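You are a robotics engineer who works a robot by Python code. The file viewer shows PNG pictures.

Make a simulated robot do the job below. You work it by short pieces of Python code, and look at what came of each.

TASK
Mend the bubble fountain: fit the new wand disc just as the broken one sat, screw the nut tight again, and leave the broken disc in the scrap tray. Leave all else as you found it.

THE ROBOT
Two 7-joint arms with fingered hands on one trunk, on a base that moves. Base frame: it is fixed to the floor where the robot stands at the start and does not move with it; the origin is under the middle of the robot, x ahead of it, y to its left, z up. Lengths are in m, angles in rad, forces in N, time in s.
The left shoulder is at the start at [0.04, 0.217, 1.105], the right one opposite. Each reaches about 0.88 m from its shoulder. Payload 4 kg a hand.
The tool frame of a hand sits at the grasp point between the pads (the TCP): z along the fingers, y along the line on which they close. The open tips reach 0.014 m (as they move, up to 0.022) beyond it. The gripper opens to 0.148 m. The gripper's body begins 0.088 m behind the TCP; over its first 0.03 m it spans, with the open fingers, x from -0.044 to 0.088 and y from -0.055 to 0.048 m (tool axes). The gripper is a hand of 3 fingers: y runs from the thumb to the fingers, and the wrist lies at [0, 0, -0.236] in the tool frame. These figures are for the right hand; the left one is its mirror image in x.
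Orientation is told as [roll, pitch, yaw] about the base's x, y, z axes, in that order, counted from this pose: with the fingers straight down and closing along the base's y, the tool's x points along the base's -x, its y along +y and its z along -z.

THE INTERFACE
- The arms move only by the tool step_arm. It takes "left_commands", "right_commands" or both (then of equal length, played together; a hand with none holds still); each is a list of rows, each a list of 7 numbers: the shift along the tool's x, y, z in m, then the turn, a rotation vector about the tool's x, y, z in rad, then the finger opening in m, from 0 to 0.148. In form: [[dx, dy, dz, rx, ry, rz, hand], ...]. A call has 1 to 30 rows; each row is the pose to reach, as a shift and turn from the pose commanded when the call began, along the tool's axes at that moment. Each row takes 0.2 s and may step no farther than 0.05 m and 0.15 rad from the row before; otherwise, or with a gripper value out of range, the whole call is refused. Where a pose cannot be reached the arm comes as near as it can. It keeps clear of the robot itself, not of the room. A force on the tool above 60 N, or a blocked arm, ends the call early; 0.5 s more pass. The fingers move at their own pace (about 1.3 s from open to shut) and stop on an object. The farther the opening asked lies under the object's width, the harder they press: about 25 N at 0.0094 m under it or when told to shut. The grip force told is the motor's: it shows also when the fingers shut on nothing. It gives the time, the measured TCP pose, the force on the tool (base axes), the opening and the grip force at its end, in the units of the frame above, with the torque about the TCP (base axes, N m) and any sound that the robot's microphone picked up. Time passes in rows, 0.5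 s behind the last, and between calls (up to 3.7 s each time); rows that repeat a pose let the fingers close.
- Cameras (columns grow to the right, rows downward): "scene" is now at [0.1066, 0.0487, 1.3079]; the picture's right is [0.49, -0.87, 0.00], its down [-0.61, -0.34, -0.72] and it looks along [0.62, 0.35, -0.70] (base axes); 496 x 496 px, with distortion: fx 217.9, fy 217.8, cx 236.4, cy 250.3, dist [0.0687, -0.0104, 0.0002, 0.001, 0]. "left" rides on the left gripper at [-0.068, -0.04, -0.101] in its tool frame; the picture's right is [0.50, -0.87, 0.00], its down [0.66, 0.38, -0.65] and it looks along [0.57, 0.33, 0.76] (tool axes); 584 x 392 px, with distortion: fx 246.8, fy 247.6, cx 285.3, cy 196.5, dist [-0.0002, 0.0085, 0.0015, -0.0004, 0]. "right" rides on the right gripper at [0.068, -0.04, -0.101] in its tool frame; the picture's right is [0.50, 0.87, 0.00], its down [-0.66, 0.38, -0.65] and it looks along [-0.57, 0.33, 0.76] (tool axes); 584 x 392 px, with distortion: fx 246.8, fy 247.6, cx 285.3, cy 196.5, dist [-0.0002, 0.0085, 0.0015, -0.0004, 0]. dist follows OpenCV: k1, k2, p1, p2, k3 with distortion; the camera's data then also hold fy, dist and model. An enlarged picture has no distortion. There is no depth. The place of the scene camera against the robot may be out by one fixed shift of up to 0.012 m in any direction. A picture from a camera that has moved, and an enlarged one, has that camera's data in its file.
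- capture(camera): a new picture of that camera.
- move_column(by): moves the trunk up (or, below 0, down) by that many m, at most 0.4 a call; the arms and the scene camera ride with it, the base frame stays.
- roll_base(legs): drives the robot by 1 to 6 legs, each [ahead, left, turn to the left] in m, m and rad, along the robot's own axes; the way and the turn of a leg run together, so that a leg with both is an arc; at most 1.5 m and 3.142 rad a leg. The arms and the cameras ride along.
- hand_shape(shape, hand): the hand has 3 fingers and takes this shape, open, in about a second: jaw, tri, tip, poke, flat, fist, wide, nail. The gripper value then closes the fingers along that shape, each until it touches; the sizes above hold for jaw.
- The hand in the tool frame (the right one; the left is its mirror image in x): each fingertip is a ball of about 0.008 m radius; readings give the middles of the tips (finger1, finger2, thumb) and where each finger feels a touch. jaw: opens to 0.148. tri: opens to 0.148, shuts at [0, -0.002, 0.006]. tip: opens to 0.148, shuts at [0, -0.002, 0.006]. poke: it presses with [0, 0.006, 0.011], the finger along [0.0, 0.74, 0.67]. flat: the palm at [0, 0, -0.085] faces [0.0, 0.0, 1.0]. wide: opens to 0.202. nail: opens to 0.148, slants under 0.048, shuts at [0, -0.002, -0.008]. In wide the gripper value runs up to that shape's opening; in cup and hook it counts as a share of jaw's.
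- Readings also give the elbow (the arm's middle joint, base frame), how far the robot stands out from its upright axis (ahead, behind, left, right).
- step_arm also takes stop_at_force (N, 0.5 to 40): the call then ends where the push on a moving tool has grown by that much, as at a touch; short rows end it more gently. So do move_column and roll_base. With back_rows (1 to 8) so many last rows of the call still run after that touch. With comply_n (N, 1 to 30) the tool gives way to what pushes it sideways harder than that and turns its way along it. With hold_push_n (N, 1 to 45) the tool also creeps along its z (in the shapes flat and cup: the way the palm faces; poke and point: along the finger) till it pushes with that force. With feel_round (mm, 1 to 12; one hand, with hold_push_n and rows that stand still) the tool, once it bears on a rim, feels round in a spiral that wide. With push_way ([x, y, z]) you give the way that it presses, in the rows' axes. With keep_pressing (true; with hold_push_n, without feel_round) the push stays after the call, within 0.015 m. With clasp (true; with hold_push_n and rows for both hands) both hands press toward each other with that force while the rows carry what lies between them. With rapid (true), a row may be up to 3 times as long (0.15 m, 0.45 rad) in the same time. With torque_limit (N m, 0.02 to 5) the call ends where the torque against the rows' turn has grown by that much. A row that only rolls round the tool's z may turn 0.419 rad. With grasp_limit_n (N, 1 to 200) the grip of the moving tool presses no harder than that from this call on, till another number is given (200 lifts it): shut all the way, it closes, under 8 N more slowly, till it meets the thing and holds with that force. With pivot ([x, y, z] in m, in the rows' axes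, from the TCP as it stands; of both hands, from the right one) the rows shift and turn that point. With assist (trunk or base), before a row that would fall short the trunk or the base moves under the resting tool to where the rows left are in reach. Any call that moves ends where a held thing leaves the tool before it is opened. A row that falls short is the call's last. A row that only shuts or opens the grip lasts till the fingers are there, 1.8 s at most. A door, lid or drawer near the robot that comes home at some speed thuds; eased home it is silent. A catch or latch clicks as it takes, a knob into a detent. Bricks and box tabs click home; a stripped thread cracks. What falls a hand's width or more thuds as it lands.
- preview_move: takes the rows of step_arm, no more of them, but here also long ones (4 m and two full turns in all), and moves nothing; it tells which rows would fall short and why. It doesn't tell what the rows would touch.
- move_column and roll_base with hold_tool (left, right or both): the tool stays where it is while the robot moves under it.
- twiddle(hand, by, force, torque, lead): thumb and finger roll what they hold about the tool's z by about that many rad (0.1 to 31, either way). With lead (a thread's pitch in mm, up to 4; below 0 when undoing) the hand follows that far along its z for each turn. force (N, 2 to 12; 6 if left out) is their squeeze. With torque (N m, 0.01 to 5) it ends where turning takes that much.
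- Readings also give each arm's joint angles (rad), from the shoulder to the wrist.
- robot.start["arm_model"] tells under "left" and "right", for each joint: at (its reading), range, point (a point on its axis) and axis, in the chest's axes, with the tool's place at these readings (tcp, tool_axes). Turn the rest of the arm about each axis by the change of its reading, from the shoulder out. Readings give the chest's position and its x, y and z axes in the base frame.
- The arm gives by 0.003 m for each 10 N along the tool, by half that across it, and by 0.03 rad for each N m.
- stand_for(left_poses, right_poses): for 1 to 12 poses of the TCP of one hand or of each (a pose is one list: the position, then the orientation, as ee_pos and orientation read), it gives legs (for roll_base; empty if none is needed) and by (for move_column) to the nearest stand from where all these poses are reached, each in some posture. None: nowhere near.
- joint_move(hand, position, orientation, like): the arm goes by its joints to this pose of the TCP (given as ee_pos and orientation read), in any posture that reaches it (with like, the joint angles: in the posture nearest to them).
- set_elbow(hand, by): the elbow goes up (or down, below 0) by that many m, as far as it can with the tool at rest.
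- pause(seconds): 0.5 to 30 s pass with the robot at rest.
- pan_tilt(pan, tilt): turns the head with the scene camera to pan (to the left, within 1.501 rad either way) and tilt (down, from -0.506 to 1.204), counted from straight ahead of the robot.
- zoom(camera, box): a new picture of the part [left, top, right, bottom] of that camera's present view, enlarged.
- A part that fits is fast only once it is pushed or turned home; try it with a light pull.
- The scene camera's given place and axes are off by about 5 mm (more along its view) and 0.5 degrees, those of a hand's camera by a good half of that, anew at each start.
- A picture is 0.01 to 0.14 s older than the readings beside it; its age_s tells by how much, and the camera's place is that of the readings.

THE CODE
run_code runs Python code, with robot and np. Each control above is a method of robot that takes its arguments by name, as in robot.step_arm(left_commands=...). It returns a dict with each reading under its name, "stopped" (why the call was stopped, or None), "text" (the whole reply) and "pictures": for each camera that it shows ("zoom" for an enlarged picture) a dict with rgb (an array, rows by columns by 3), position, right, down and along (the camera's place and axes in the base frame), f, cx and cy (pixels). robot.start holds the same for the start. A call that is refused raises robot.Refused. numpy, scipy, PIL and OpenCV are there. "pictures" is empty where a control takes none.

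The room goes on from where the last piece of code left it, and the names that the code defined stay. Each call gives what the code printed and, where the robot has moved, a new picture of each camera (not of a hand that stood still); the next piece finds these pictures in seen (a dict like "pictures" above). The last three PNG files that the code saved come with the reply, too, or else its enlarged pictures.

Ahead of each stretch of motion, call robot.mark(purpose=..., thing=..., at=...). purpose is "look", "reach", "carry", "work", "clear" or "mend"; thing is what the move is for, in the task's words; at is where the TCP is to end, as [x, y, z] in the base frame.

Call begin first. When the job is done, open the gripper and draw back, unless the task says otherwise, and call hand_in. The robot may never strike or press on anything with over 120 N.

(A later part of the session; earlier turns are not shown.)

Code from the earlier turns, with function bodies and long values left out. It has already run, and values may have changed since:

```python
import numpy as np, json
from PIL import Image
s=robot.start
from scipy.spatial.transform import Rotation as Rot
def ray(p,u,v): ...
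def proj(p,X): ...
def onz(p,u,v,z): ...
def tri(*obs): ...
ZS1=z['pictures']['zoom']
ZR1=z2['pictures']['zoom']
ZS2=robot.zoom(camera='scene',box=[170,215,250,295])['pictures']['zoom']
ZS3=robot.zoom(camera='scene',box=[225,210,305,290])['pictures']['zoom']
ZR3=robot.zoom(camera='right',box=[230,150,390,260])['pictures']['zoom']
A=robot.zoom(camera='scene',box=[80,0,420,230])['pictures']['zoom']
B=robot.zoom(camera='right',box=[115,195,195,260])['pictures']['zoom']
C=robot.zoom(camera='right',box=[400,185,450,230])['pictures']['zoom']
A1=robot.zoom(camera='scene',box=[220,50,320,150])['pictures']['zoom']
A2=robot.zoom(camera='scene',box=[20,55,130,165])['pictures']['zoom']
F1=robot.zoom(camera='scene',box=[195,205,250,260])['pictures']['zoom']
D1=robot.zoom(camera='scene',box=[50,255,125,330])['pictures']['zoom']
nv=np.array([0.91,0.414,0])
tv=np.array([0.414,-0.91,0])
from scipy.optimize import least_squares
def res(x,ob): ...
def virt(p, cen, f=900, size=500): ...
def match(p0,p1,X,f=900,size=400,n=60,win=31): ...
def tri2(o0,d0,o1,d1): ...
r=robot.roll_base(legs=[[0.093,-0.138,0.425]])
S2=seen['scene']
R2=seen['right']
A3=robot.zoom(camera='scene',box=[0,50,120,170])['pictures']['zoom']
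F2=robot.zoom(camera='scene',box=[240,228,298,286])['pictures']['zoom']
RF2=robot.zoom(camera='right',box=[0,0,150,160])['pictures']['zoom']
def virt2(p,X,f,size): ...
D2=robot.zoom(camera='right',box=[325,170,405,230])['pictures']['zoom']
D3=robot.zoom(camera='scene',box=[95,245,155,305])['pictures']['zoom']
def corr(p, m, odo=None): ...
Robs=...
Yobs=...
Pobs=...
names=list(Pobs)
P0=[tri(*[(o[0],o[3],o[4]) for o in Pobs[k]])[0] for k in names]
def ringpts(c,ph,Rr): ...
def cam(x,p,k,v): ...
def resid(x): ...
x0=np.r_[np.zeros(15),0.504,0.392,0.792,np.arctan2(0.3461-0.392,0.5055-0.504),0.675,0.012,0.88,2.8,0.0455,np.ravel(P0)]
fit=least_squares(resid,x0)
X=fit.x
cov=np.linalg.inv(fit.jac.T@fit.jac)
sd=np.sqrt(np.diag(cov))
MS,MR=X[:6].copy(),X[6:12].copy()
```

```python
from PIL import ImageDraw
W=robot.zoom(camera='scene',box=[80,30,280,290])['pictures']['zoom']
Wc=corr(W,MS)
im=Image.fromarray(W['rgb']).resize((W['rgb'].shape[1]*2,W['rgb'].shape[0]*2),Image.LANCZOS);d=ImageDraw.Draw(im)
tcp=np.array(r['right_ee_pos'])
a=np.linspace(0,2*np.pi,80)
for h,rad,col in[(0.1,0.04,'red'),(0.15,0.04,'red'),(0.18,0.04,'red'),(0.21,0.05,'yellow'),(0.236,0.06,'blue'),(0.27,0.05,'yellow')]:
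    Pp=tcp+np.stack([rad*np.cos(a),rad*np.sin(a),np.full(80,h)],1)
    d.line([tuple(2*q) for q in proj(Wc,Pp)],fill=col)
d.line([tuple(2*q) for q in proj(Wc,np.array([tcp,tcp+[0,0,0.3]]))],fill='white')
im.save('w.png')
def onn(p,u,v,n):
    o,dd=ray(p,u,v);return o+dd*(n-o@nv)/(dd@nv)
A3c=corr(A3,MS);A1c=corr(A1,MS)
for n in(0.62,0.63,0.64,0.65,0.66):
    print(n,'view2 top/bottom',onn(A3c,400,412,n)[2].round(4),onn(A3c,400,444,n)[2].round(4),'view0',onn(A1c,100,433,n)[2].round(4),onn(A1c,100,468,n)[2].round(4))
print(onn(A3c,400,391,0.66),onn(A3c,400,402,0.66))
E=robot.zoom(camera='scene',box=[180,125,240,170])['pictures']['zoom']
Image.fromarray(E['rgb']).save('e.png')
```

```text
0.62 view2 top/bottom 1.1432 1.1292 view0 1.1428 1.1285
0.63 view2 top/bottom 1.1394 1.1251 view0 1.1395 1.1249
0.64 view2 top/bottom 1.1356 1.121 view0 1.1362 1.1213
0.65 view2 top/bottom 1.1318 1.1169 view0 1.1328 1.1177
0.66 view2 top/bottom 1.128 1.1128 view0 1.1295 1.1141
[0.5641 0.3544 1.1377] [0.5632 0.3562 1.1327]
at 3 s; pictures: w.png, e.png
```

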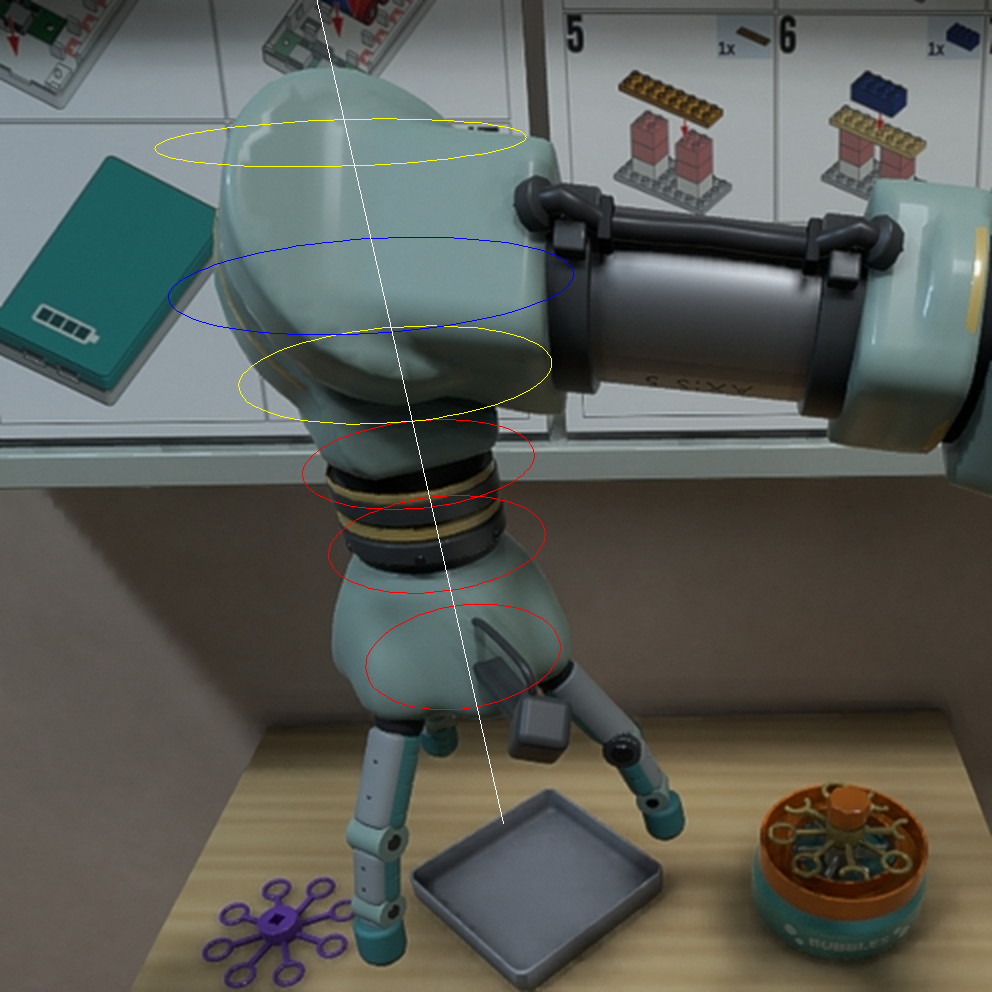

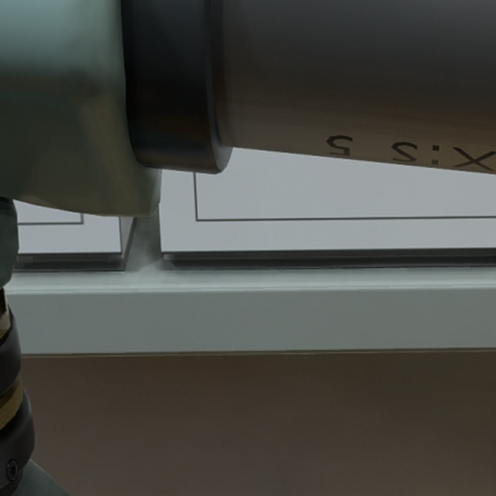

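```python
from scipy.spatial.transform import Slerp
from scipy.interpolate import CubicSpline, PchipInterpolator
R00=np.diag([-1.,1,-1]);ez=np.array([0,0,1.]);HD=np.arctan2(nv[1],nv[0]);nv=np.array([np.cos(HD),np.sin(HD),0]);tv=np.array([np.sin(HD),-np.cos(HD),0])
def Rof(o): return Rot.from_euler('xyz',o).as_matrix()@R00
def oof(R): return Rot.from_matrix(R@R00).as_euler('xyz')
def NT(n,t,z): return n*nv+t*tv+z*ez
def nt(p): return np.array([p@nv,p@tv,p[2]])
def Rtool(yaw,tilt=0):  # yaw counted from facing the shelf; tilt>0: fingers lean away from the robot
    return Rot.from_rotvec(tv*tilt).as_matrix()@Rot.from_euler('z',HD+yaw).as_matrix()@R00
last=r
def pose(h,rr=None):
    rr=rr or last
    return np.array(rr[h+'_ee_pos']),Rof(rr[h+'_orientation'])
def rows(h,wps,n,w0=None,start=None,ease=True):
    p0,Rs=start if start is not None else pose(h)
    w0=last[h+'_width'] if w0 is None else w0
    V=[np.r_[0,0,0,0,0,0,min(max(w0,0),0.148)]]
    for p,R,w in wps: V.append(np.r_[Rs.T@(p-p0),Rot.from_matrix(Rs.T@R).as_rotvec(),w])
    V=np.array(V);dl=np.maximum(np.linalg.norm(np.diff(V[:,:3],axis=0),axis=1)+0.15*np.linalg.norm(np.diff(V[:,3:6],axis=0),axis=1),1e-4)
    sp=np.r_[0,np.cumsum(dl)]/dl.sum();f=PchipInterpolator(sp,V)
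    u=np.arange(1,n+1)/n
    if ease: u=0.5*u+0.5*(0.5-0.5*np.cos(np.pi*u))
    out=f(u);out[:,6]=np.clip(out[:,6],0,0.148)
    return out.tolist()
def show(rr,hs=('left','right')):
    print('t',rr['time'],'stopped',rr['stopped'])
    for h in hs:
        p,R=pose(h,rr)
        print(h,'ntz',nt(p),'ori',rr[h+'_orientation'],'F',rr[h+'_contact_force'],'T',rr[h+'_torque'],'w',rr[h+'_width'],'g',rr[h+'_grasp_force'],'wrist',nt(p-0.236*R[:,2]),'elb',nt(np.array(rr[h+'_elbow'])),'q',rr[h+'_joint angles'])
    std=set(s.keys())
    for l in rr['text'].split('\n'):
        if l.split(':')[0] not in std: print('  >',l)
def go(**k):
    global last
    last=robot.step_arm(**k);show(last,[h for h in('left','right') if h+'_commands' in k]);return last
S2c=corr(S2,MS);R2c=corr(R2,MR)
print('edge',[nt(onz(S2c,*q,0.803)) for q in[(80,303),(324,294)]],nt(onz(R2c,444,186,0.803)),nt(onz(R2c,160,6,0.803)))
F2c=corr(F2,MS)
for q in[(72,215),(432,225)]: print('rim',nt(onz(F2c,*q,0.865)))
NUT=np.array([0.6815,0.0095,0.9036]);print(nt(NUT))
print(Rtool(0,0.2)[:,2]@nv)
TILT=0.21
pre=NUT+np.array([0,0,0.0])-0.04*Rtool(0,TILT)[:,2]
rw=rows('right',[(NT(0.56,0.2,0.985),Rtool(0,0.15),0.09),(pre,Rtool(0,TILT),0.06)],10)
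print(robot.preview_move(right_commands=rw)['text'])
```

```text
edge [array([ 0.5228, -0.227 ,  0.803 ]), array([0.5183, 0.4128, 0.803 ])] [ 0.5194 -0.2261  0.803 ] [0.5141 0.2035 0.803 ]
rim [0.6217 0.2135 0.865 ]
rim [0.6118 0.3326 0.865 ]
[0.6243 0.2736 0.9036]
0.19866933079506124
every row is in reach
right fingertips at the last pose, as now bent (base frame): [[0.596, 0.013, 0.923], [0.722, 0.071, 0.953], [0.71, -0.07, 0.937]]
at 3 s; pictures: scene
```

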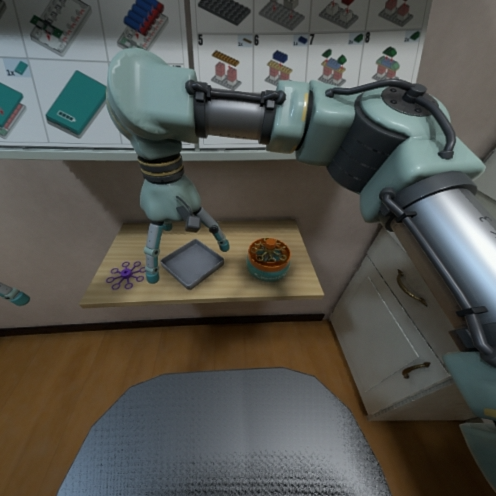

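```python
robot.mark(purpose='reach',thing='nut of the bubble fountain',at=pre.tolist())
last=robot.hand_shape(shape='tip',hand='right');print(last['right_fingertips'],last['right_width'])
rw=rows('right',[(NT(0.56,0.2,0.985),Rtool(0,0.15),0.09),(pre,Rtool(0,TILT),0.06)],10)
go(right_commands=rw);print(last['right_fingertips'])
RN1=robot.zoom(camera='right',box=[190,110,380,240])['pictures']['zoom']
```

```text
[[0.0707, 0.0412, 0.0056], [-0.0713, 0.0406, 0.0063], [-0.0004, -0.0826, 0.0056]] 0.148
t 7.3 stopped None
right ntz [0.6156 0.2733 0.9438] ori [-0.002, -0.209, 0.429] F [0.0, -0.2, -0.8] T [0.01, 0.02, -0.01] w 0.0587 g 0.0 wrist [0.5666 0.273  1.1747] elb [0.4396 0.5206 1.125 ] q [1.613, 0.504, -1.401, 1.702, 2.129, -2.061, 0.298]
  > right joints allow a turn about the tool's z of: [3.316, -3.665]
[[0.0323, 0.019, 0.006], [-0.0318, 0.0184, 0.0062], [0.0002, -0.0378, 0.006]]
at 7 s; pictures: scene, right, 034_zoom.png
```

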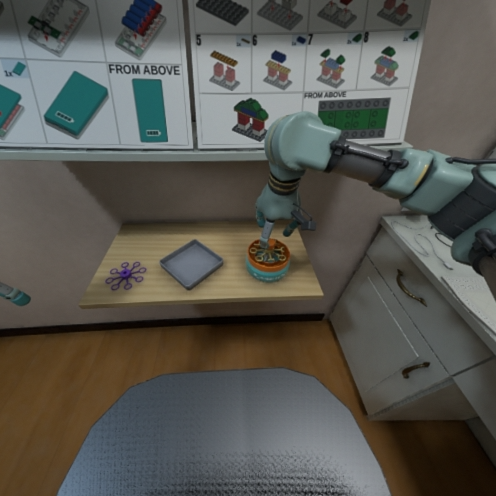

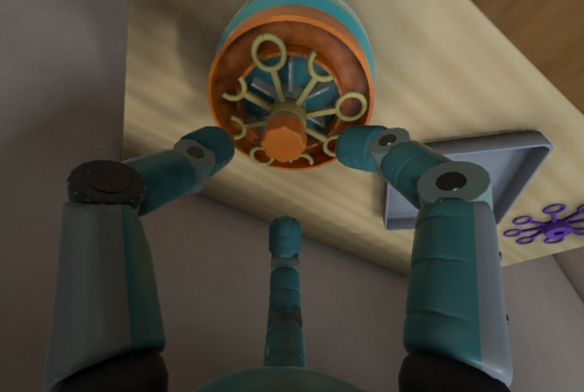

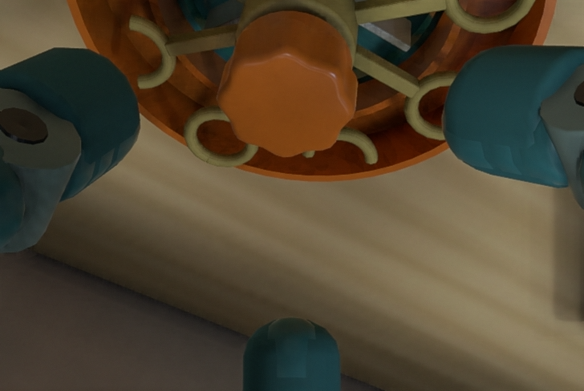

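```python
RN2=robot.zoom(camera='right',box=[195,20,385,175])['pictures']['zoom']
SN2=robot.zoom(camera='scene',box=[235,205,315,285])['pictures']['zoom']
RD3=robot.zoom(camera='right',box=[494,190,584,255])['pictures']['zoom']
```

```text
at 7 s; pictures: 036_zoom.png, 037_zoom.png, 038_zoom.png
```

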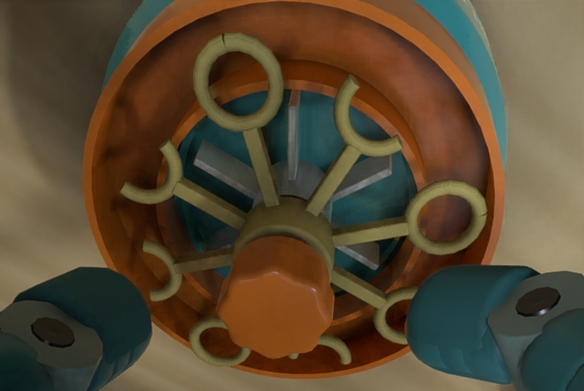

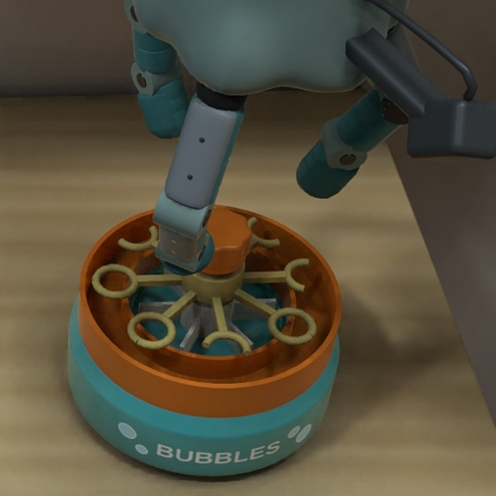

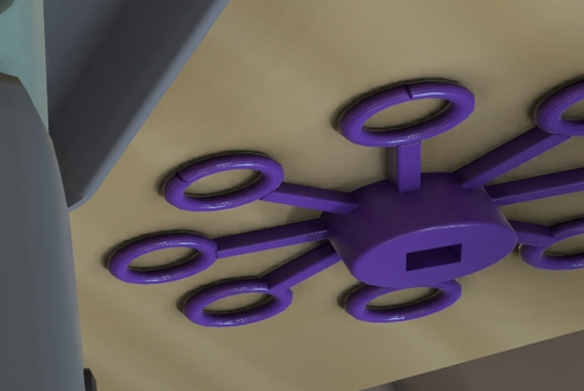

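```python
Robs.append((RD3,'r',2,[(408,112),(223,181),(162,257),(237,303)]))
Yobs.append((RN2,'r',2,[(238,85),(446,217),(222,342)]))
Yobs.append((SN2,'s',2,[(150,329),(115,281),(292,325)]))
Pobs['hole'].append((RD3,'r',2,434,257))
Pobs['nut']+= [(RN2,'r',2,275,314),(RN1,'r',2,287,99)]
fit=least_squares(resid,X);X=fit.x
def rep():
    global MS,MR
    cov=np.linalg.inv(fit.jac.T@fit.jac);sd=np.sqrt(np.diag(cov))
    print('rms',np.sqrt(np.mean(fit.fun**2)),np.abs(fit.fun).max())
    print('scene',X[:6],sd[:6],'\nright',X[6:12],sd[6:12],'\nodo',X[12:15])
    print('purple',nt(X[15:18]),X[18],sd[15:19],'\nyellow',nt(X[19:22]),X[22],sd[19:23],'R',X[23])
    for i,nm in enumerate(names): q=X[24+3*i:27+3*i];print(nm,nt(q),sd[24+3*i:27+3*i])
    MS,MR=X[:6].copy(),X[6:12].copy()
rep()
def circ(c,rad,n=90):
    a=np.linspace(0,2*np.pi,n);return np.array(c)+np.stack([rad*np.cos(a),rad*np.sin(a),0*a],1)
def overlay(p,m,curves,fn,sc=2):
    pc=corr(p,m);im=Image.fromarray(p['rgb']).resize((p['rgb'].shape[1]*sc,p['rgb'].shape[0]*sc),Image.LANCZOS);d=ImageDraw.Draw(im)
    for P,col in curves: d.line([tuple(sc*(q+0.5)-0.5) for q in proj(pc,P)],fill=col)
    im.save(fn)
c=X[19:22];NUT=X[24+9:24+12]
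cv=[(circ(NUT,0.0145),'white'),(circ(NUT-0.014*ez,0.0145),'cyan'),(circ(c+0.011*ez,0.0135),'red'),(circ(c-0.002*ez,0.0135),'red'),(circ(c-0.006*ez,0.06),'blue'),(circ([c[0],c[1],0.805],0.065),'blue')]+[(circ(q,0.009),'magenta') for q in ringpts(c,X[22],X[23])]
overlay(RN2,MR,cv,'o1.png');overlay(F2,MS,cv,'o2.png')
```

```text
rms 0.6413027160563214 2.602475034229787
scene [-0.006   0.0027  0.001   0.0037 -0.0052  0.0054] [0.0023 0.0024 0.0018 0.0015 0.0021 0.0016] 
right [ 0.0005 -0.0032 -0.0014  0.0014  0.0018 -0.0001] [0.0019 0.0018 0.0017 0.0012 0.0015 0.0021] 
odo [-0.0009  0.001  -0.001 ]
purple [ 0.6107 -0.1385  0.8052] -1.5444689977394814 [0.001  0.0015 0.0027 0.0031] 
yellow [0.6255 0.2745 0.8745] 2.7866820222420894 [0.0008 0.0015 0.0025 0.0029] R 0.04421489420096815
hole [ 0.6107 -0.1383  0.8172] [0.001  0.0016 0.0028]
dot [0.5771 0.234  0.8264] [0.0015 0.0014 0.003 ]
dot2 [0.5712 0.2399 0.8198] [0.0015 0.0014 0.003 ]
nut [0.6261 0.2744 0.9039] [0.0009 0.0015 0.0025]
post [ 0.6663 -0.0479  1.1443] [0.0027 0.0026 0.0025]
trL [ 0.6406 -0.0448  0.8283] [0.0022 0.0028 0.0037]
trF [0.7375 0.0493 0.8236] [0.0048 0.0034 0.0049]
trR [0.6424 0.1428 0.8256] [0.0064 0.0025 0.0068]
at 7 s; pictures: o1.png, o2.png
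```

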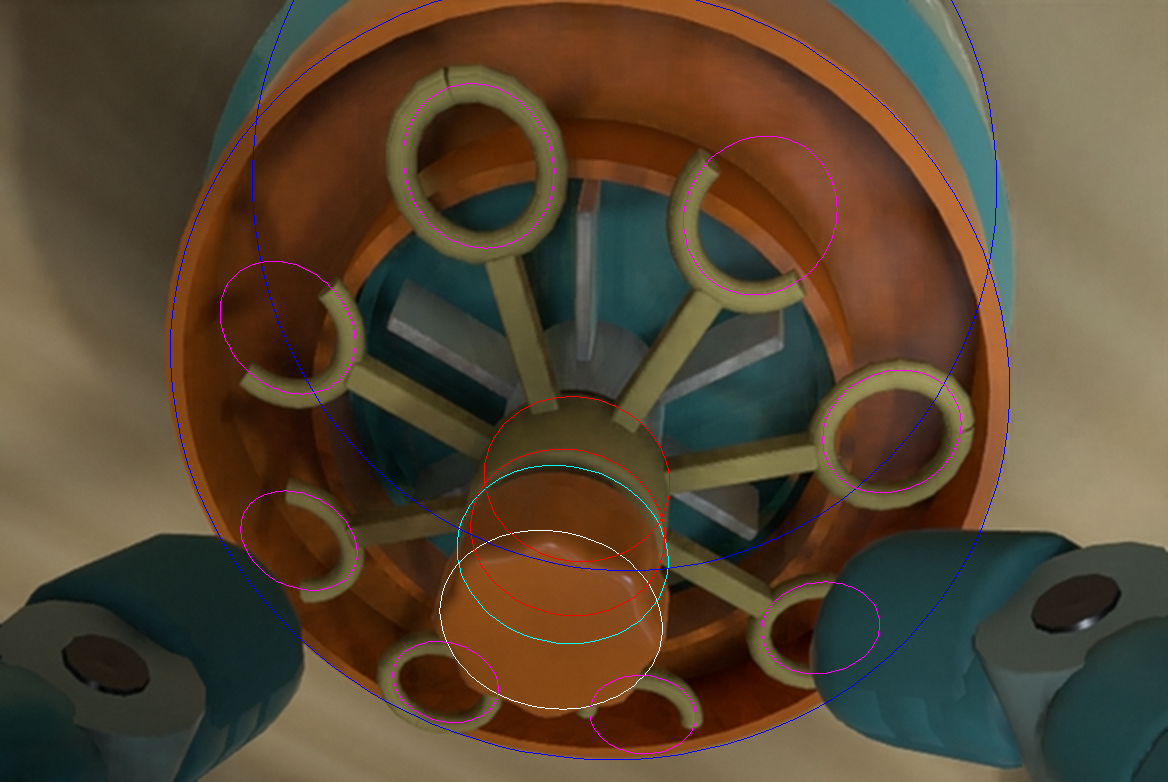

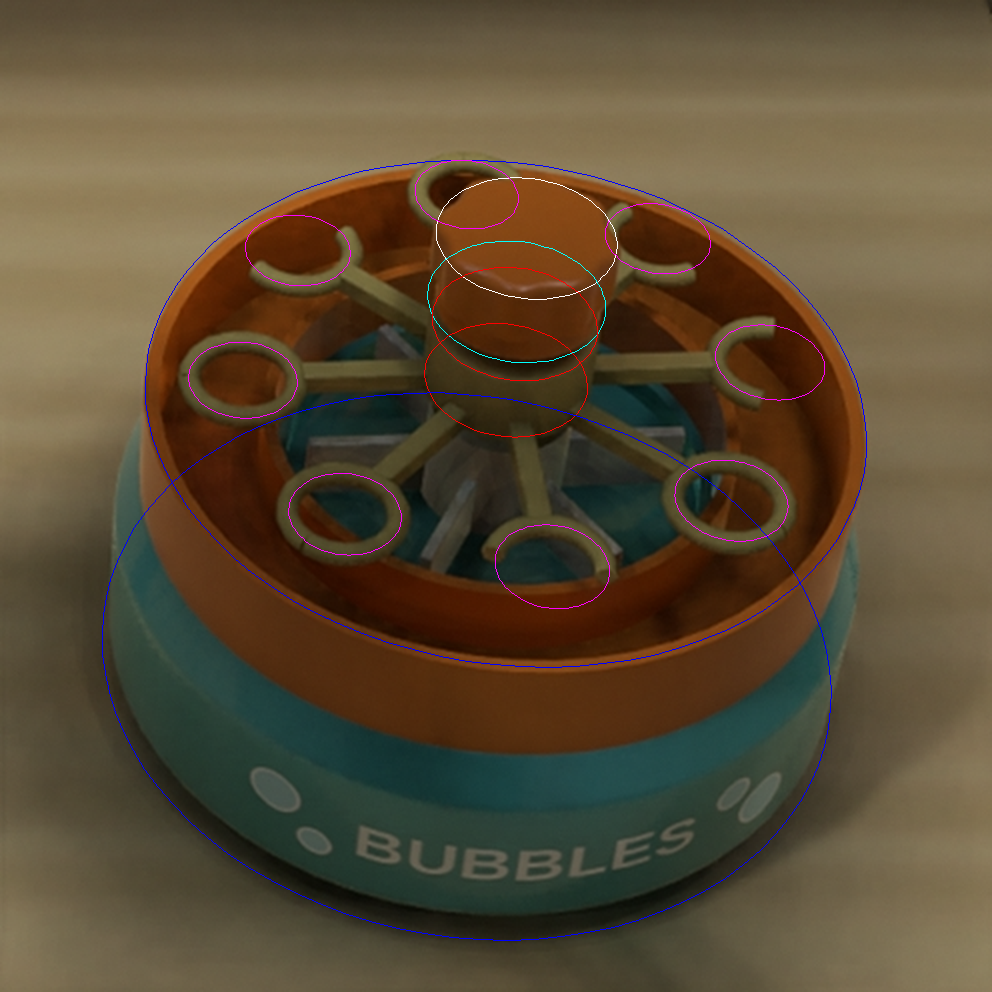

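```python
AX0=NT(0.6258,0.2745,0)
Rg=Rtool(0,TILT);pg=AX0+0.897*ez-0.006*Rg[:,2]
robot.mark(purpose='reach',thing='nut of the bubble fountain',at=pg.tolist())
rw=rows('right',[(pg,Rg,0.044)],5)
rw.append(rw[-1][:6]+[0.018])
go(right_commands=rw,grasp_limit_n=20);print(last['right_fingertips'])
RN3=robot.zoom(camera='right',box=[185,110,385,250])['pictures']['zoom']
SN3=robot.zoom(camera='scene',box=[235,205,315,285])['pictures']['zoom']
```

```text
t 9.5 stopped None
right ntz [0.6234 0.2744 0.9029] ori [-0.002, -0.207, 0.429] F [-1.2, 0.6, 0.0] T [-0.01, 0.05, 0.01] w 0.03 g 14.3 wrist [0.5749 0.274  1.1339] elb [0.4379 0.517  1.0937] q [1.52, 0.501, -1.396, 1.682, 2.018, -2.012, 0.248]
  > right_touch: [[0.0144, 0.008, 0.0057], [-0.0118, 0.0059, 0.0041], [0.0006, -0.0149, 0.0045]]
  > right joints allow a turn about the tool's z of: [3.316, -3.665]
[[0.0177, 0.01, 0.0048], [-0.0159, 0.0092, 0.0039], [0.0001, -0.0203, 0.005]]
at 10 s; pictures: scene, right, 040_zoom.png, 041_zoom.png
```

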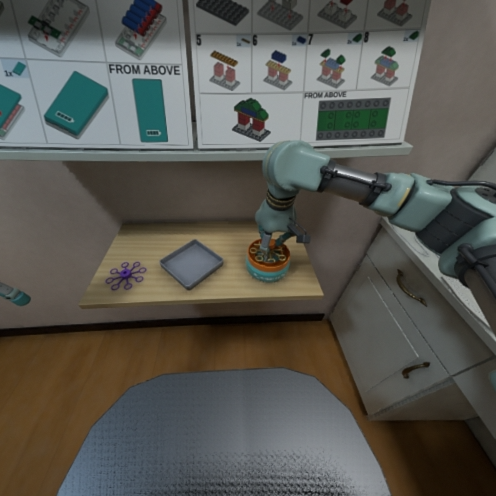

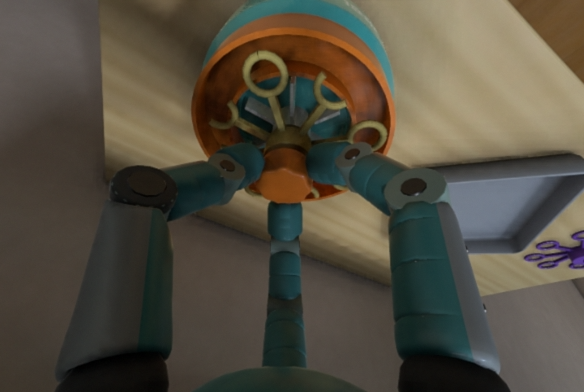

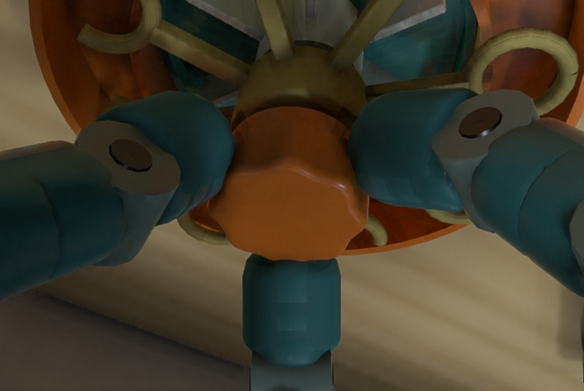

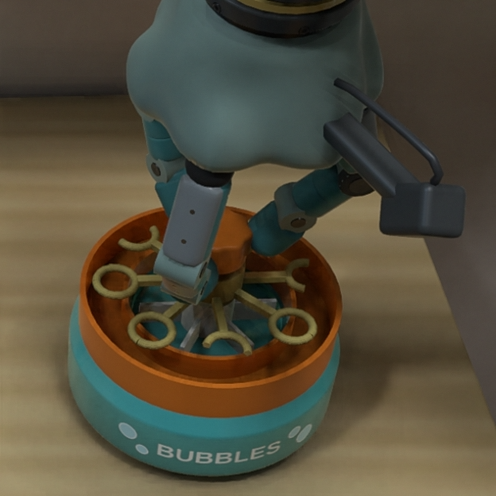

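```python
p,R=pose('right');SH=0.054
tgt=p-SH*nv
robot.mark(purpose='carry',thing='bubble fountain, out from under the upper shelf',at=tgt.tolist())
rw=rows('right',[(p+0.006*ez-0.002*nv,R,0.018),(p+0.007*ez-0.5*SH*nv,R,0.018),(p+0.006*ez-(SH-0.001)*nv,R,0.018)],10,w0=0.018)
go(right_commands=rw,stop_at_force=12)
SN4=robot.zoom(camera='scene',box=[230,220,320,310])['pictures']['zoom']
```

```text
t 12.5 stopped None
right ntz [0.5726 0.2764 0.9085] ori [-0.001, -0.209, 0.429] F [0.3, 0.9, -6.1] T [-0.02, 0.02, -0.01] w 0.0295 g 20.4 wrist [0.5237 0.2763 1.1394] elb [0.4289 0.5422 1.1102] q [1.571, 0.565, -1.45, 1.908, 2.066, -2.0, 0.417]
  > right_touch: [[0.0135, 0.0057, 0.0054], [-0.0117, 0.0065, 0.0035], [0.0004, -0.016, 0.0051]]
  > right joints allow a turn about the tool's z of: [2.793, -3.84]
at 12 s; pictures: scene, right, 044_zoom.png
```

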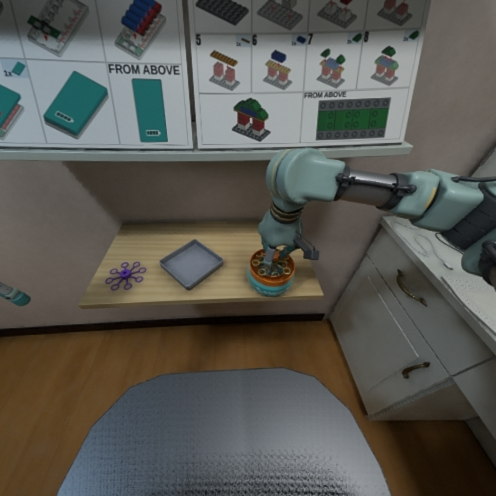

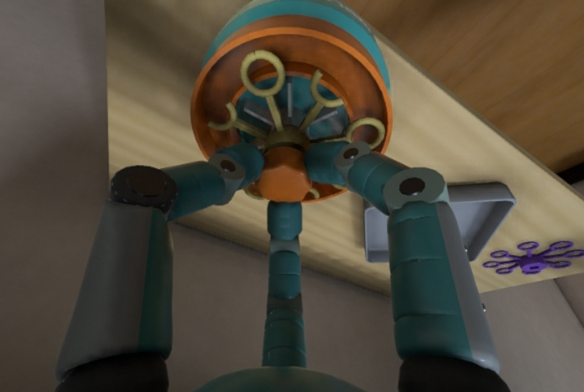

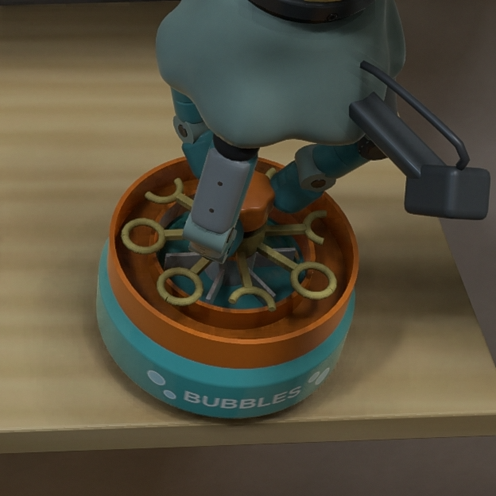

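```python
p,R=pose('right')
robot.mark(purpose='carry',thing='bubble fountain, out from under the upper shelf',at=(p-0.0065*ez).tolist())
rw=rows('right',[(p-0.0065*ez,R,0.018)],3,w0=0.018)
go(right_commands=rw)
RN4=robot.zoom(camera='right',box=[175,10,405,215])['pictures']['zoom']
```

```text
t 13.4 stopped None
right ntz [0.5728 0.275  0.9056] ori [-0.002, -0.21, 0.429] F [2.4, 0.9, -0.6] T [-0.01, 0.04, 0.0] w 0.0298 g 19.6 wrist [0.5236 0.2746 1.1364] elb [0.4313 0.5389 1.1062] q [1.56, 0.564, -1.452, 1.908, 2.051, -1.995, 0.414]
  > right_touch: [[0.0132, 0.0076, 0.0058], [-0.0119, 0.0061, 0.0039], [0.0, -0.0159, 0.005]]
  > right joints allow a turn about the tool's z of: [2.793, -3.84]
at 13 s; pictures: scene, right, 047_zoom.png
```

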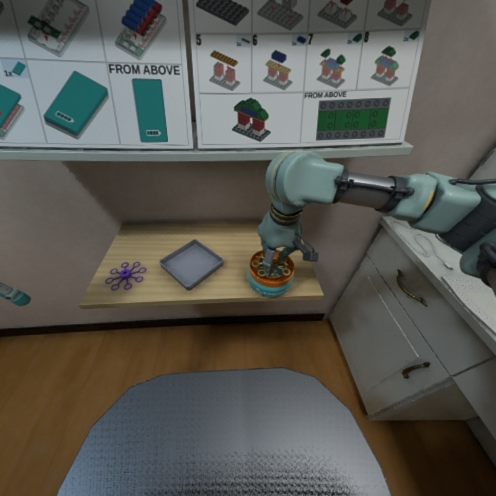

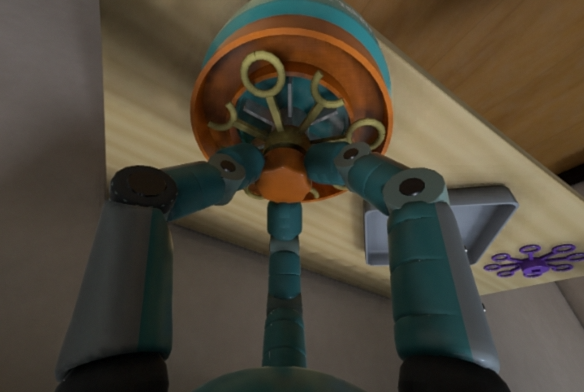

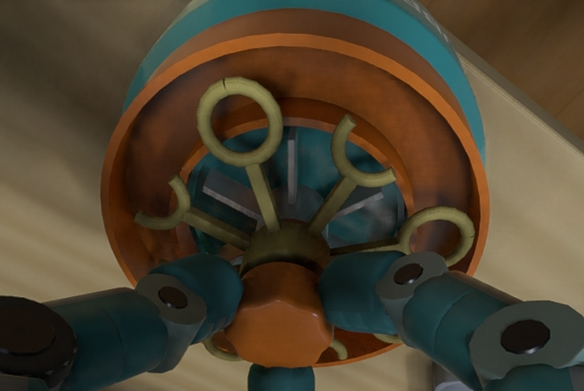

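```python
p,R=pose('right')
AX=NT(0.575,0.275,0);pv=AX+0.9025*ez;Rv=Rtool(0,0)
robot.mark(purpose='reach',thing='nut',at=pv.tolist())
d1=(R.T@(-0.002*ez)).tolist()
rw=[d1+[0,0,0,0.018],d1+[0,0,0,0.042],d1+[0,0,0,0.042]]
V=np.r_[R.T@(pv-p),Rot.from_matrix(R.T@Rv).as_rotvec()];V0=np.r_[d1,0,0,0]
for u in(0.2,0.5,0.8,1.0): rw.append((V0+(V-V0)*u).tolist()+[0.042])
go(right_commands=rw);print(last['right_fingertips'])
RN5=robot.zoom(camera='right',box=[175,10,405,215])['pictures']['zoom']
SN5=robot.zoom(camera='scene',box=[230,220,320,310])['pictures']['zoom']
```

```text
t 16.1 stopped None
right ntz [0.5744 0.2752 0.9006] ori [0.005, -0.007, 0.429] F [-0.2, 0.2, 0.2] T [0.02, 0.0, 0.01] w 0.0417 g 0.1 wrist [0.5728 0.2764 1.1366] elb [0.4397 0.5218 1.1054] q [1.571, 0.515, -1.461, 1.698, 2.269, -2.053, 0.304]
  > right joints allow a turn about the tool's z of: [3.491, -3.84]
[[0.0253, 0.0143, 0.0061], [-0.0252, 0.014, 0.0053], [-0.0005, -0.0276, 0.0058]]
at 16 s; pictures: scene, right, 050_zoom.png, 051_zoom.png
```

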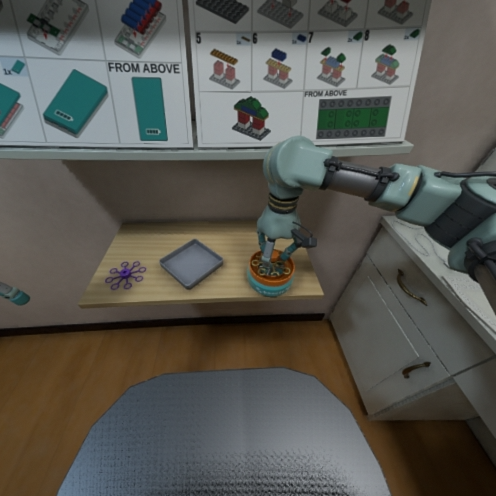

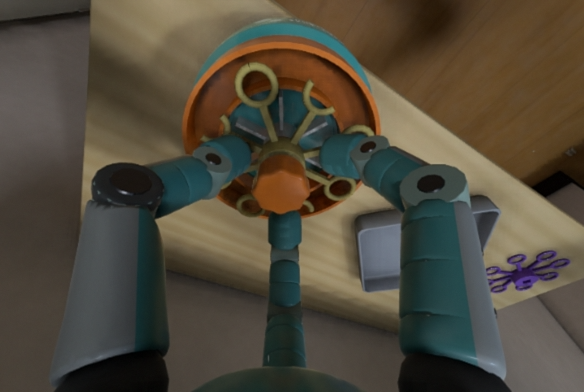

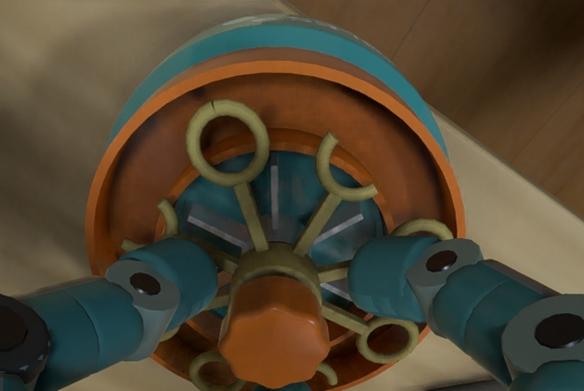

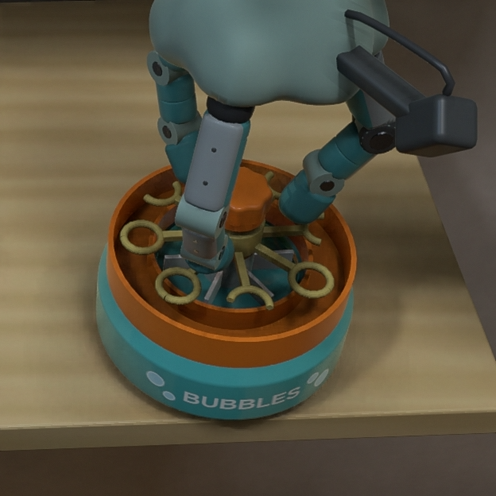

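```python
def fitdisc(obs,c0,ph0,Rr=None,z=None):
    Rr=Rr or X[23]
    def rs(x):
        out=[]
        for p,m,L in obs:
            uv=proj(corr(p,m),ringpts([x[0],x[1],x[2] if z is None else z],x[3],Rr))
            for q in L:
                d=uv-q;out+=list(d[np.argmin((d**2).sum(1))]/p['f']*1000)
        return out
    f=least_squares(rs,np.r_[c0,ph0]);xx=f.x
    if z is not None: xx[2]=z
    print('disc',nt(xx[:3]),'phase',round(xx[3],4),'res',np.round(f.fun,1));return xx
Y=fitdisc([(RN5,MR,[(228,143),(387,339)]),(SN5,MS,[(177,286),(141,236),(313,279)])],AX+0.8745*ez,2.787)
Y2=fitdisc([(RN5,MR,[(228,143),(387,339)])],AX+0.8745*ez,2.787,z=0.8745)
print(nt(onz(corr(RN5,MR),273,347,0.9039)))
c=Y[:3];N=np.r_[c[:2],0.9039]
cv=[(circ(N,0.0148),'white'),(circ(N-0.014*ez,0.0148),'cyan'),(circ(c+0.011*ez,0.0135),'red'),(circ(c-0.006*ez,0.06),'blue')]+[(circ(q,0.0095),'magenta') for q in ringpts(c,Y[3],X[23])]
overlay(RN5,MR,cv,'o1.png')
```

```text
disc [0.5765 0.2751 0.8747] phase 2.7894 res [-0.2 -0.1  0.2  0.1  0.5 -0.7  0.8  0.3 -1.8  0.5]
disc [0.5765 0.2751 0.8745] phase 2.7893 res [ 0.1  0.1 -0.1 -0.2]
[0.5773 0.2749 0.9039]
at 16 s; pictures: o1.png
```

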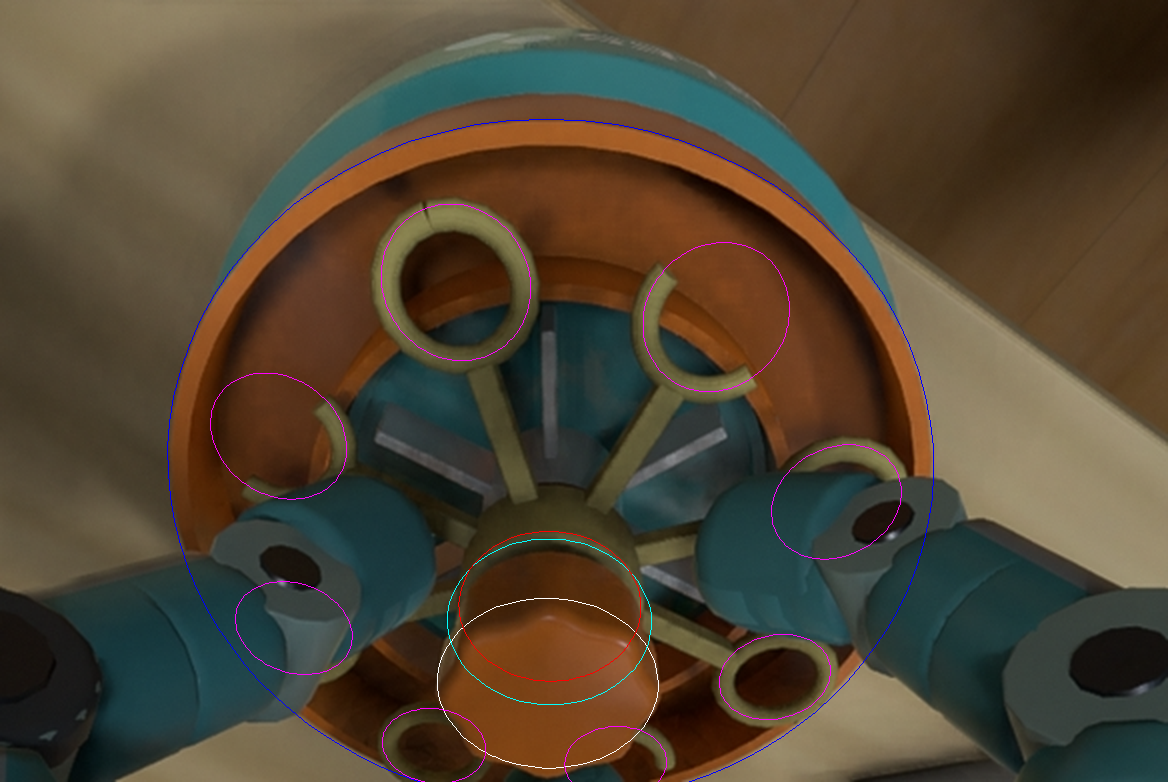

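```python
p,R=pose('right')
AX=NT(0.5758,0.275,0);pv=AX+0.9025*ez
robot.mark(purpose='work',thing='nut',at=pv.tolist())
V=np.r_[R.T@(pv-p),Rot.from_matrix(R.T@Rv).as_rotvec()]
rw=[V.tolist()+[0.04],V.tolist()+[0.016],V.tolist()+[0.016],V.tolist()+[0.016]]
for a in(0.06,0.14,0.24,0.34,0.44):
    rw.append(V[:3].tolist()+Rot.from_matrix(R.T@Rtool(a)).as_rotvec().tolist()+[0.016])
go(right_commands=rw,grasp_limit_n=30,torque_limit=0.6);print(last['right_fingertips'])
SN6=robot.zoom(camera='scene',box=[230,220,320,310])['pictures']['zoom']
RN6=robot.zoom(camera='right',box=[175,10,405,215])['pictures']['zoom']
```

```text
t 19.5 stopped None
right ntz [0.5751 0.2745 0.9015] ori [0.002, 0.009, 0.859] F [-0.6, -0.4, -1.6] T [-0.01, 0.01, -0.01] w 0.0305 g 24.9 wrist [0.5772 0.274  1.1375] elb [0.4386 0.5177 1.0951] q [1.531, 0.497, -1.396, 1.677, 2.304, -2.152, -0.077]
  > right_touch: [[0.0119, 0.0063, 0.0042], [-0.0126, 0.0063, 0.0048], [0.0001, -0.0157, 0.006]]
  > right joints allow a turn about the tool's z of: [3.84, -3.316]
[[0.0161, 0.009, 0.0029], [-0.0176, 0.0102, 0.004], [0.0002, -0.0199, 0.0042]]
at 20 s; pictures: scene, right, 054_zoom.png, 055_zoom.png
```

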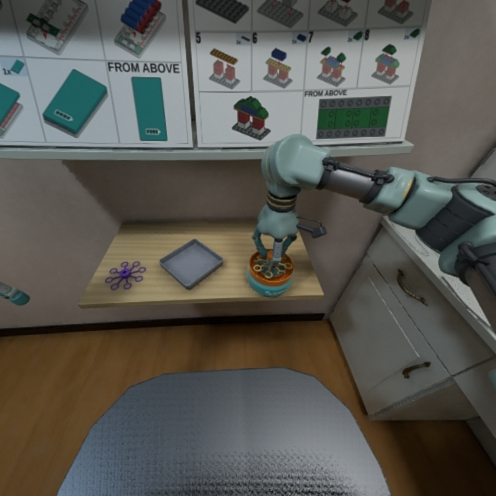

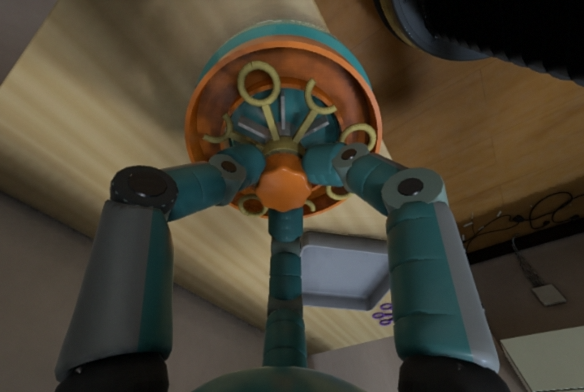

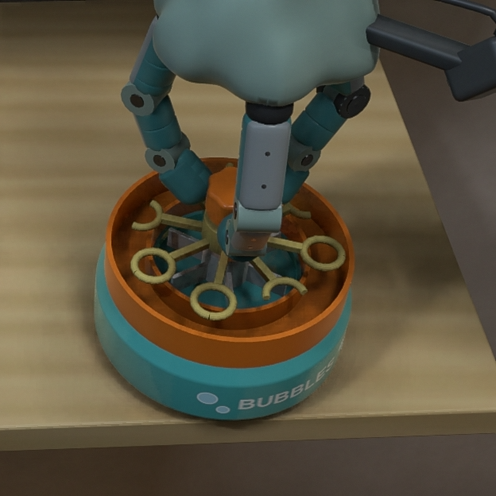

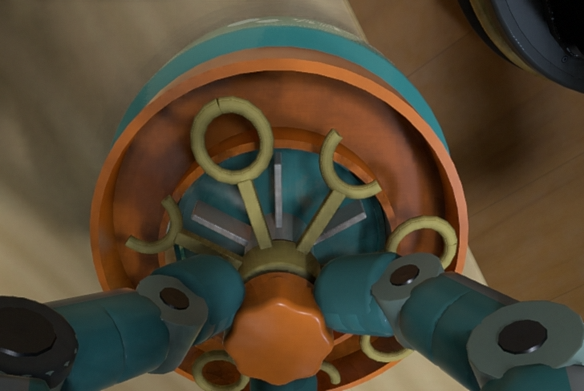

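```python
robot.mark(purpose='work',thing='nut',at=pv.tolist())
rw=[[0,0,0,0,0,0,0.016]]*5+[[0,0,0,0,0,-a,0.016] for a in(0.04,0.1,0.17,0.25,0.33)]
go(right_commands=rw,hold_push_n=15,torque_limit=0.6);print(last['right_fingertips'])
SN7=robot.zoom(camera='scene',box=[230,220,320,310])['pictures']['zoom']
RN7=robot.zoom(camera='right',box=[175,10,405,215])['pictures']['zoom']
```

```text
t 22.2 stopped None
right ntz [0.5752 0.2753 0.8995] ori [-0.001, 0.002, 1.187] F [-2.5, -3.1, 15.4] T [-0.03, 0.0, -0.06] w 0.0316 g 25.6 wrist [0.5754 0.2748 1.1355] elb [0.439  0.5144 1.0818] q [1.485, 0.49, -1.337, 1.674, 2.297, -2.211, -0.379]
  > right_touch: [[0.0126, 0.0059, 0.0046], [-0.012, 0.0068, 0.0046], [-0.0002, -0.0162, 0.0038]]
  > right joints allow a turn about the tool's z of: [4.189, -2.967]
[[0.0161, 0.009, 0.0029], [-0.0161, 0.0095, 0.0037], [0.0002, -0.0199, 0.0042]]
at 22 s; pictures: scene, right, 058_zoom.png, 059_zoom.png
```

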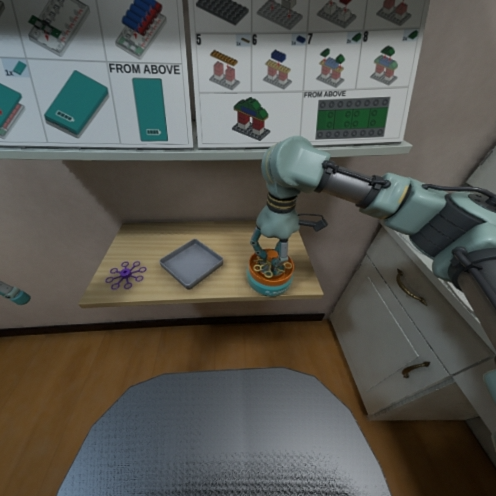

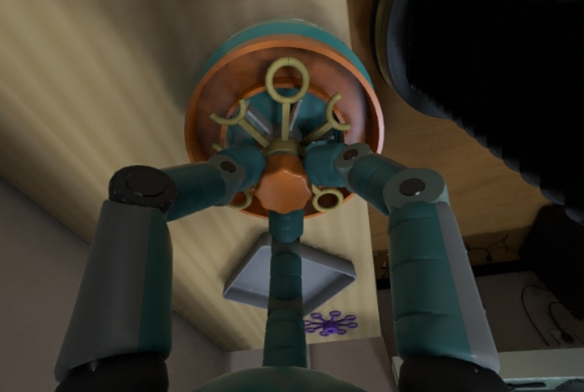

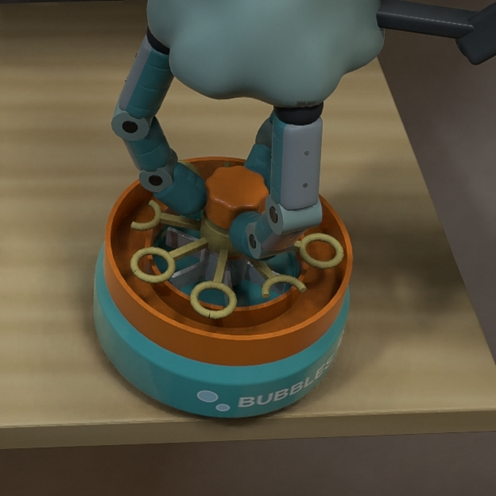

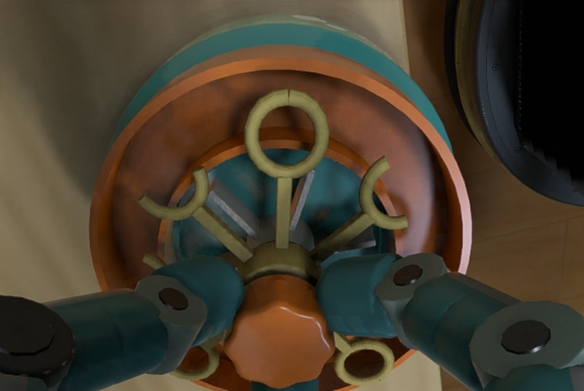

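```python
robot.mark(purpose='work',thing='nut',at=pv.tolist())
rw=[[0,0,0,0,0,-a,0.016] for a in(0.1,0.3,0.55,0.85,1.15,1.45,1.75,2.05,2.3,2.5,2.6)]
go(right_commands=rw,hold_push_n=6,torque_limit=0.4);print(last['right_fingertips'])
SN8=robot.zoom(camera='scene',box=[230,220,320,310])['pictures']['zoom']
RN8=robot.zoom(camera='right',box=[175,10,405,215])['pictures']['zoom']
```

```text
t 25.1 stopped None
right ntz [0.5749 0.2751 0.8994] ori [0.004, 0.004, -2.489] F [0.4, -3.5, 6.3] T [0.02, 0.02, -0.01] w 0.0316 g 25.4 wrist [0.5738 0.2744 1.1354] elb [0.4377 0.4883 1.0145] q [1.257, 0.398, -0.962, 1.679, 2.599, -2.873, -2.508]
  > right_touch: [[0.0127, 0.0073, 0.0041], [-0.0118, 0.0075, 0.0037], [0.0007, -0.0145, 0.0035]]
  > right joints allow a turn about the tool's z of: [6.283, -0.349]
[[0.0174, 0.0093, 0.003], [-0.0166, 0.011, 0.0044], [0.0002, -0.0199, 0.0042]]
at 25 s; pictures: scene, right, 062_zoom.png, 063_zoom.png
```

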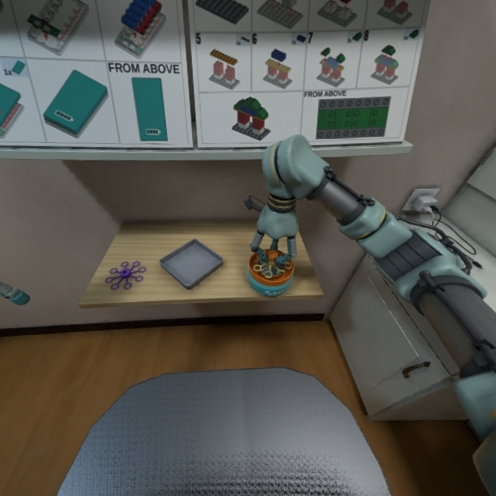

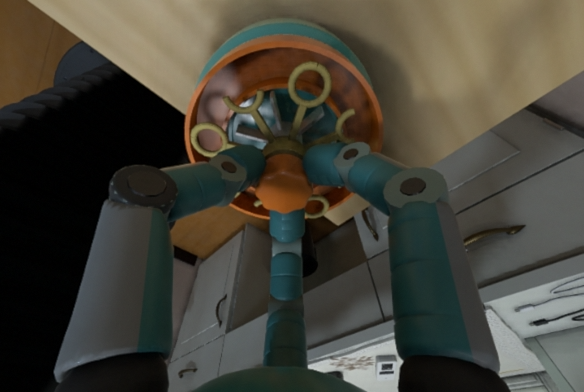

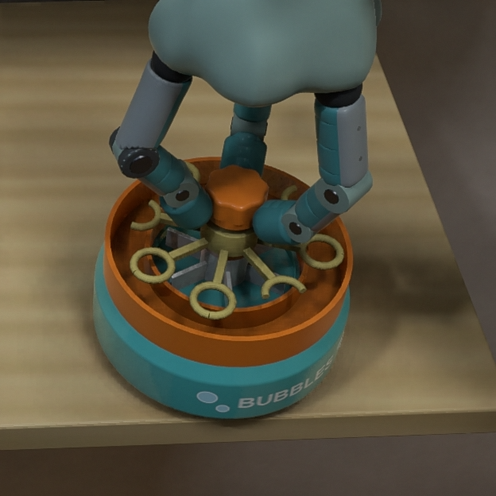

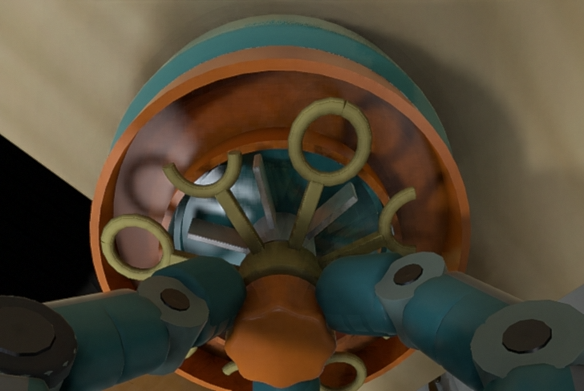

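```python
H0=robot.zoom(camera='scene',box=[253,243,293,283])['pictures']['zoom']
robot.mark(purpose='work',thing='nut',at=(AX+0.905*ez).tolist())
go(right_commands=[[0,0,-0.002,0,0,0,0.036],[0,0,-0.005,0,0,0,0.036]])
last=robot.twiddle(hand='right',by=-6.28,lead=-2.0);show(last,['right']);print(last['right_fingertips'])
H1=robot.zoom(camera='scene',box=[253,243,293,283])['pictures']['zoom']
SN9=robot.zoom(camera='scene',box=[230,220,320,310])['pictures']['zoom']
```

```text
t 25.9 stopped None
right ntz [0.5756 0.2737 0.9011] ori [0.003, -0.007, -2.491] F [1.4, -2.5, 0.5] T [0.0, -0.02, 0.0] w 0.035 g 0.1 wrist [0.5771 0.2727 1.1371] elb [0.4382 0.4899 1.0175] q [1.276, 0.405, -0.991, 1.676, 2.562, -2.805, -2.564]
  > right_touch: [[0.0132, 0.0068, 0.0049], [-0.0117, 0.0081, 0.006], -]
  > right joints allow a turn about the tool's z of: [6.283, -0.349]
t 61.7 stopped None
right ntz [0.5757 0.2743 0.9014] ori [0.005, -0.011, -2.496] F [-0.5, 0.2, 0.5] T [0.0, 0.01, 0.03] w 0.0387 g 0.0 wrist [0.578  0.2726 1.1374] elb [0.4403 0.5083 1.0575] q [1.4, 0.456, -1.18, 1.667, 2.389, -2.45, -2.822]
  > left_mean force: [-0.07, -0.01, 0.13]
  > right_mean force: [-0.06, -0.13, 0.12]
  > fingers rolled: -6.283
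  > strokes: 3
[[0.023, 0.0137, 0.0051], [-0.0241, 0.0144, 0.0062], [0.0002, -0.0269, 0.0054]]
at 62 s; pictures: scene, right, 065_zoom.png, 068_zoom.png, 069_zoom.png
```

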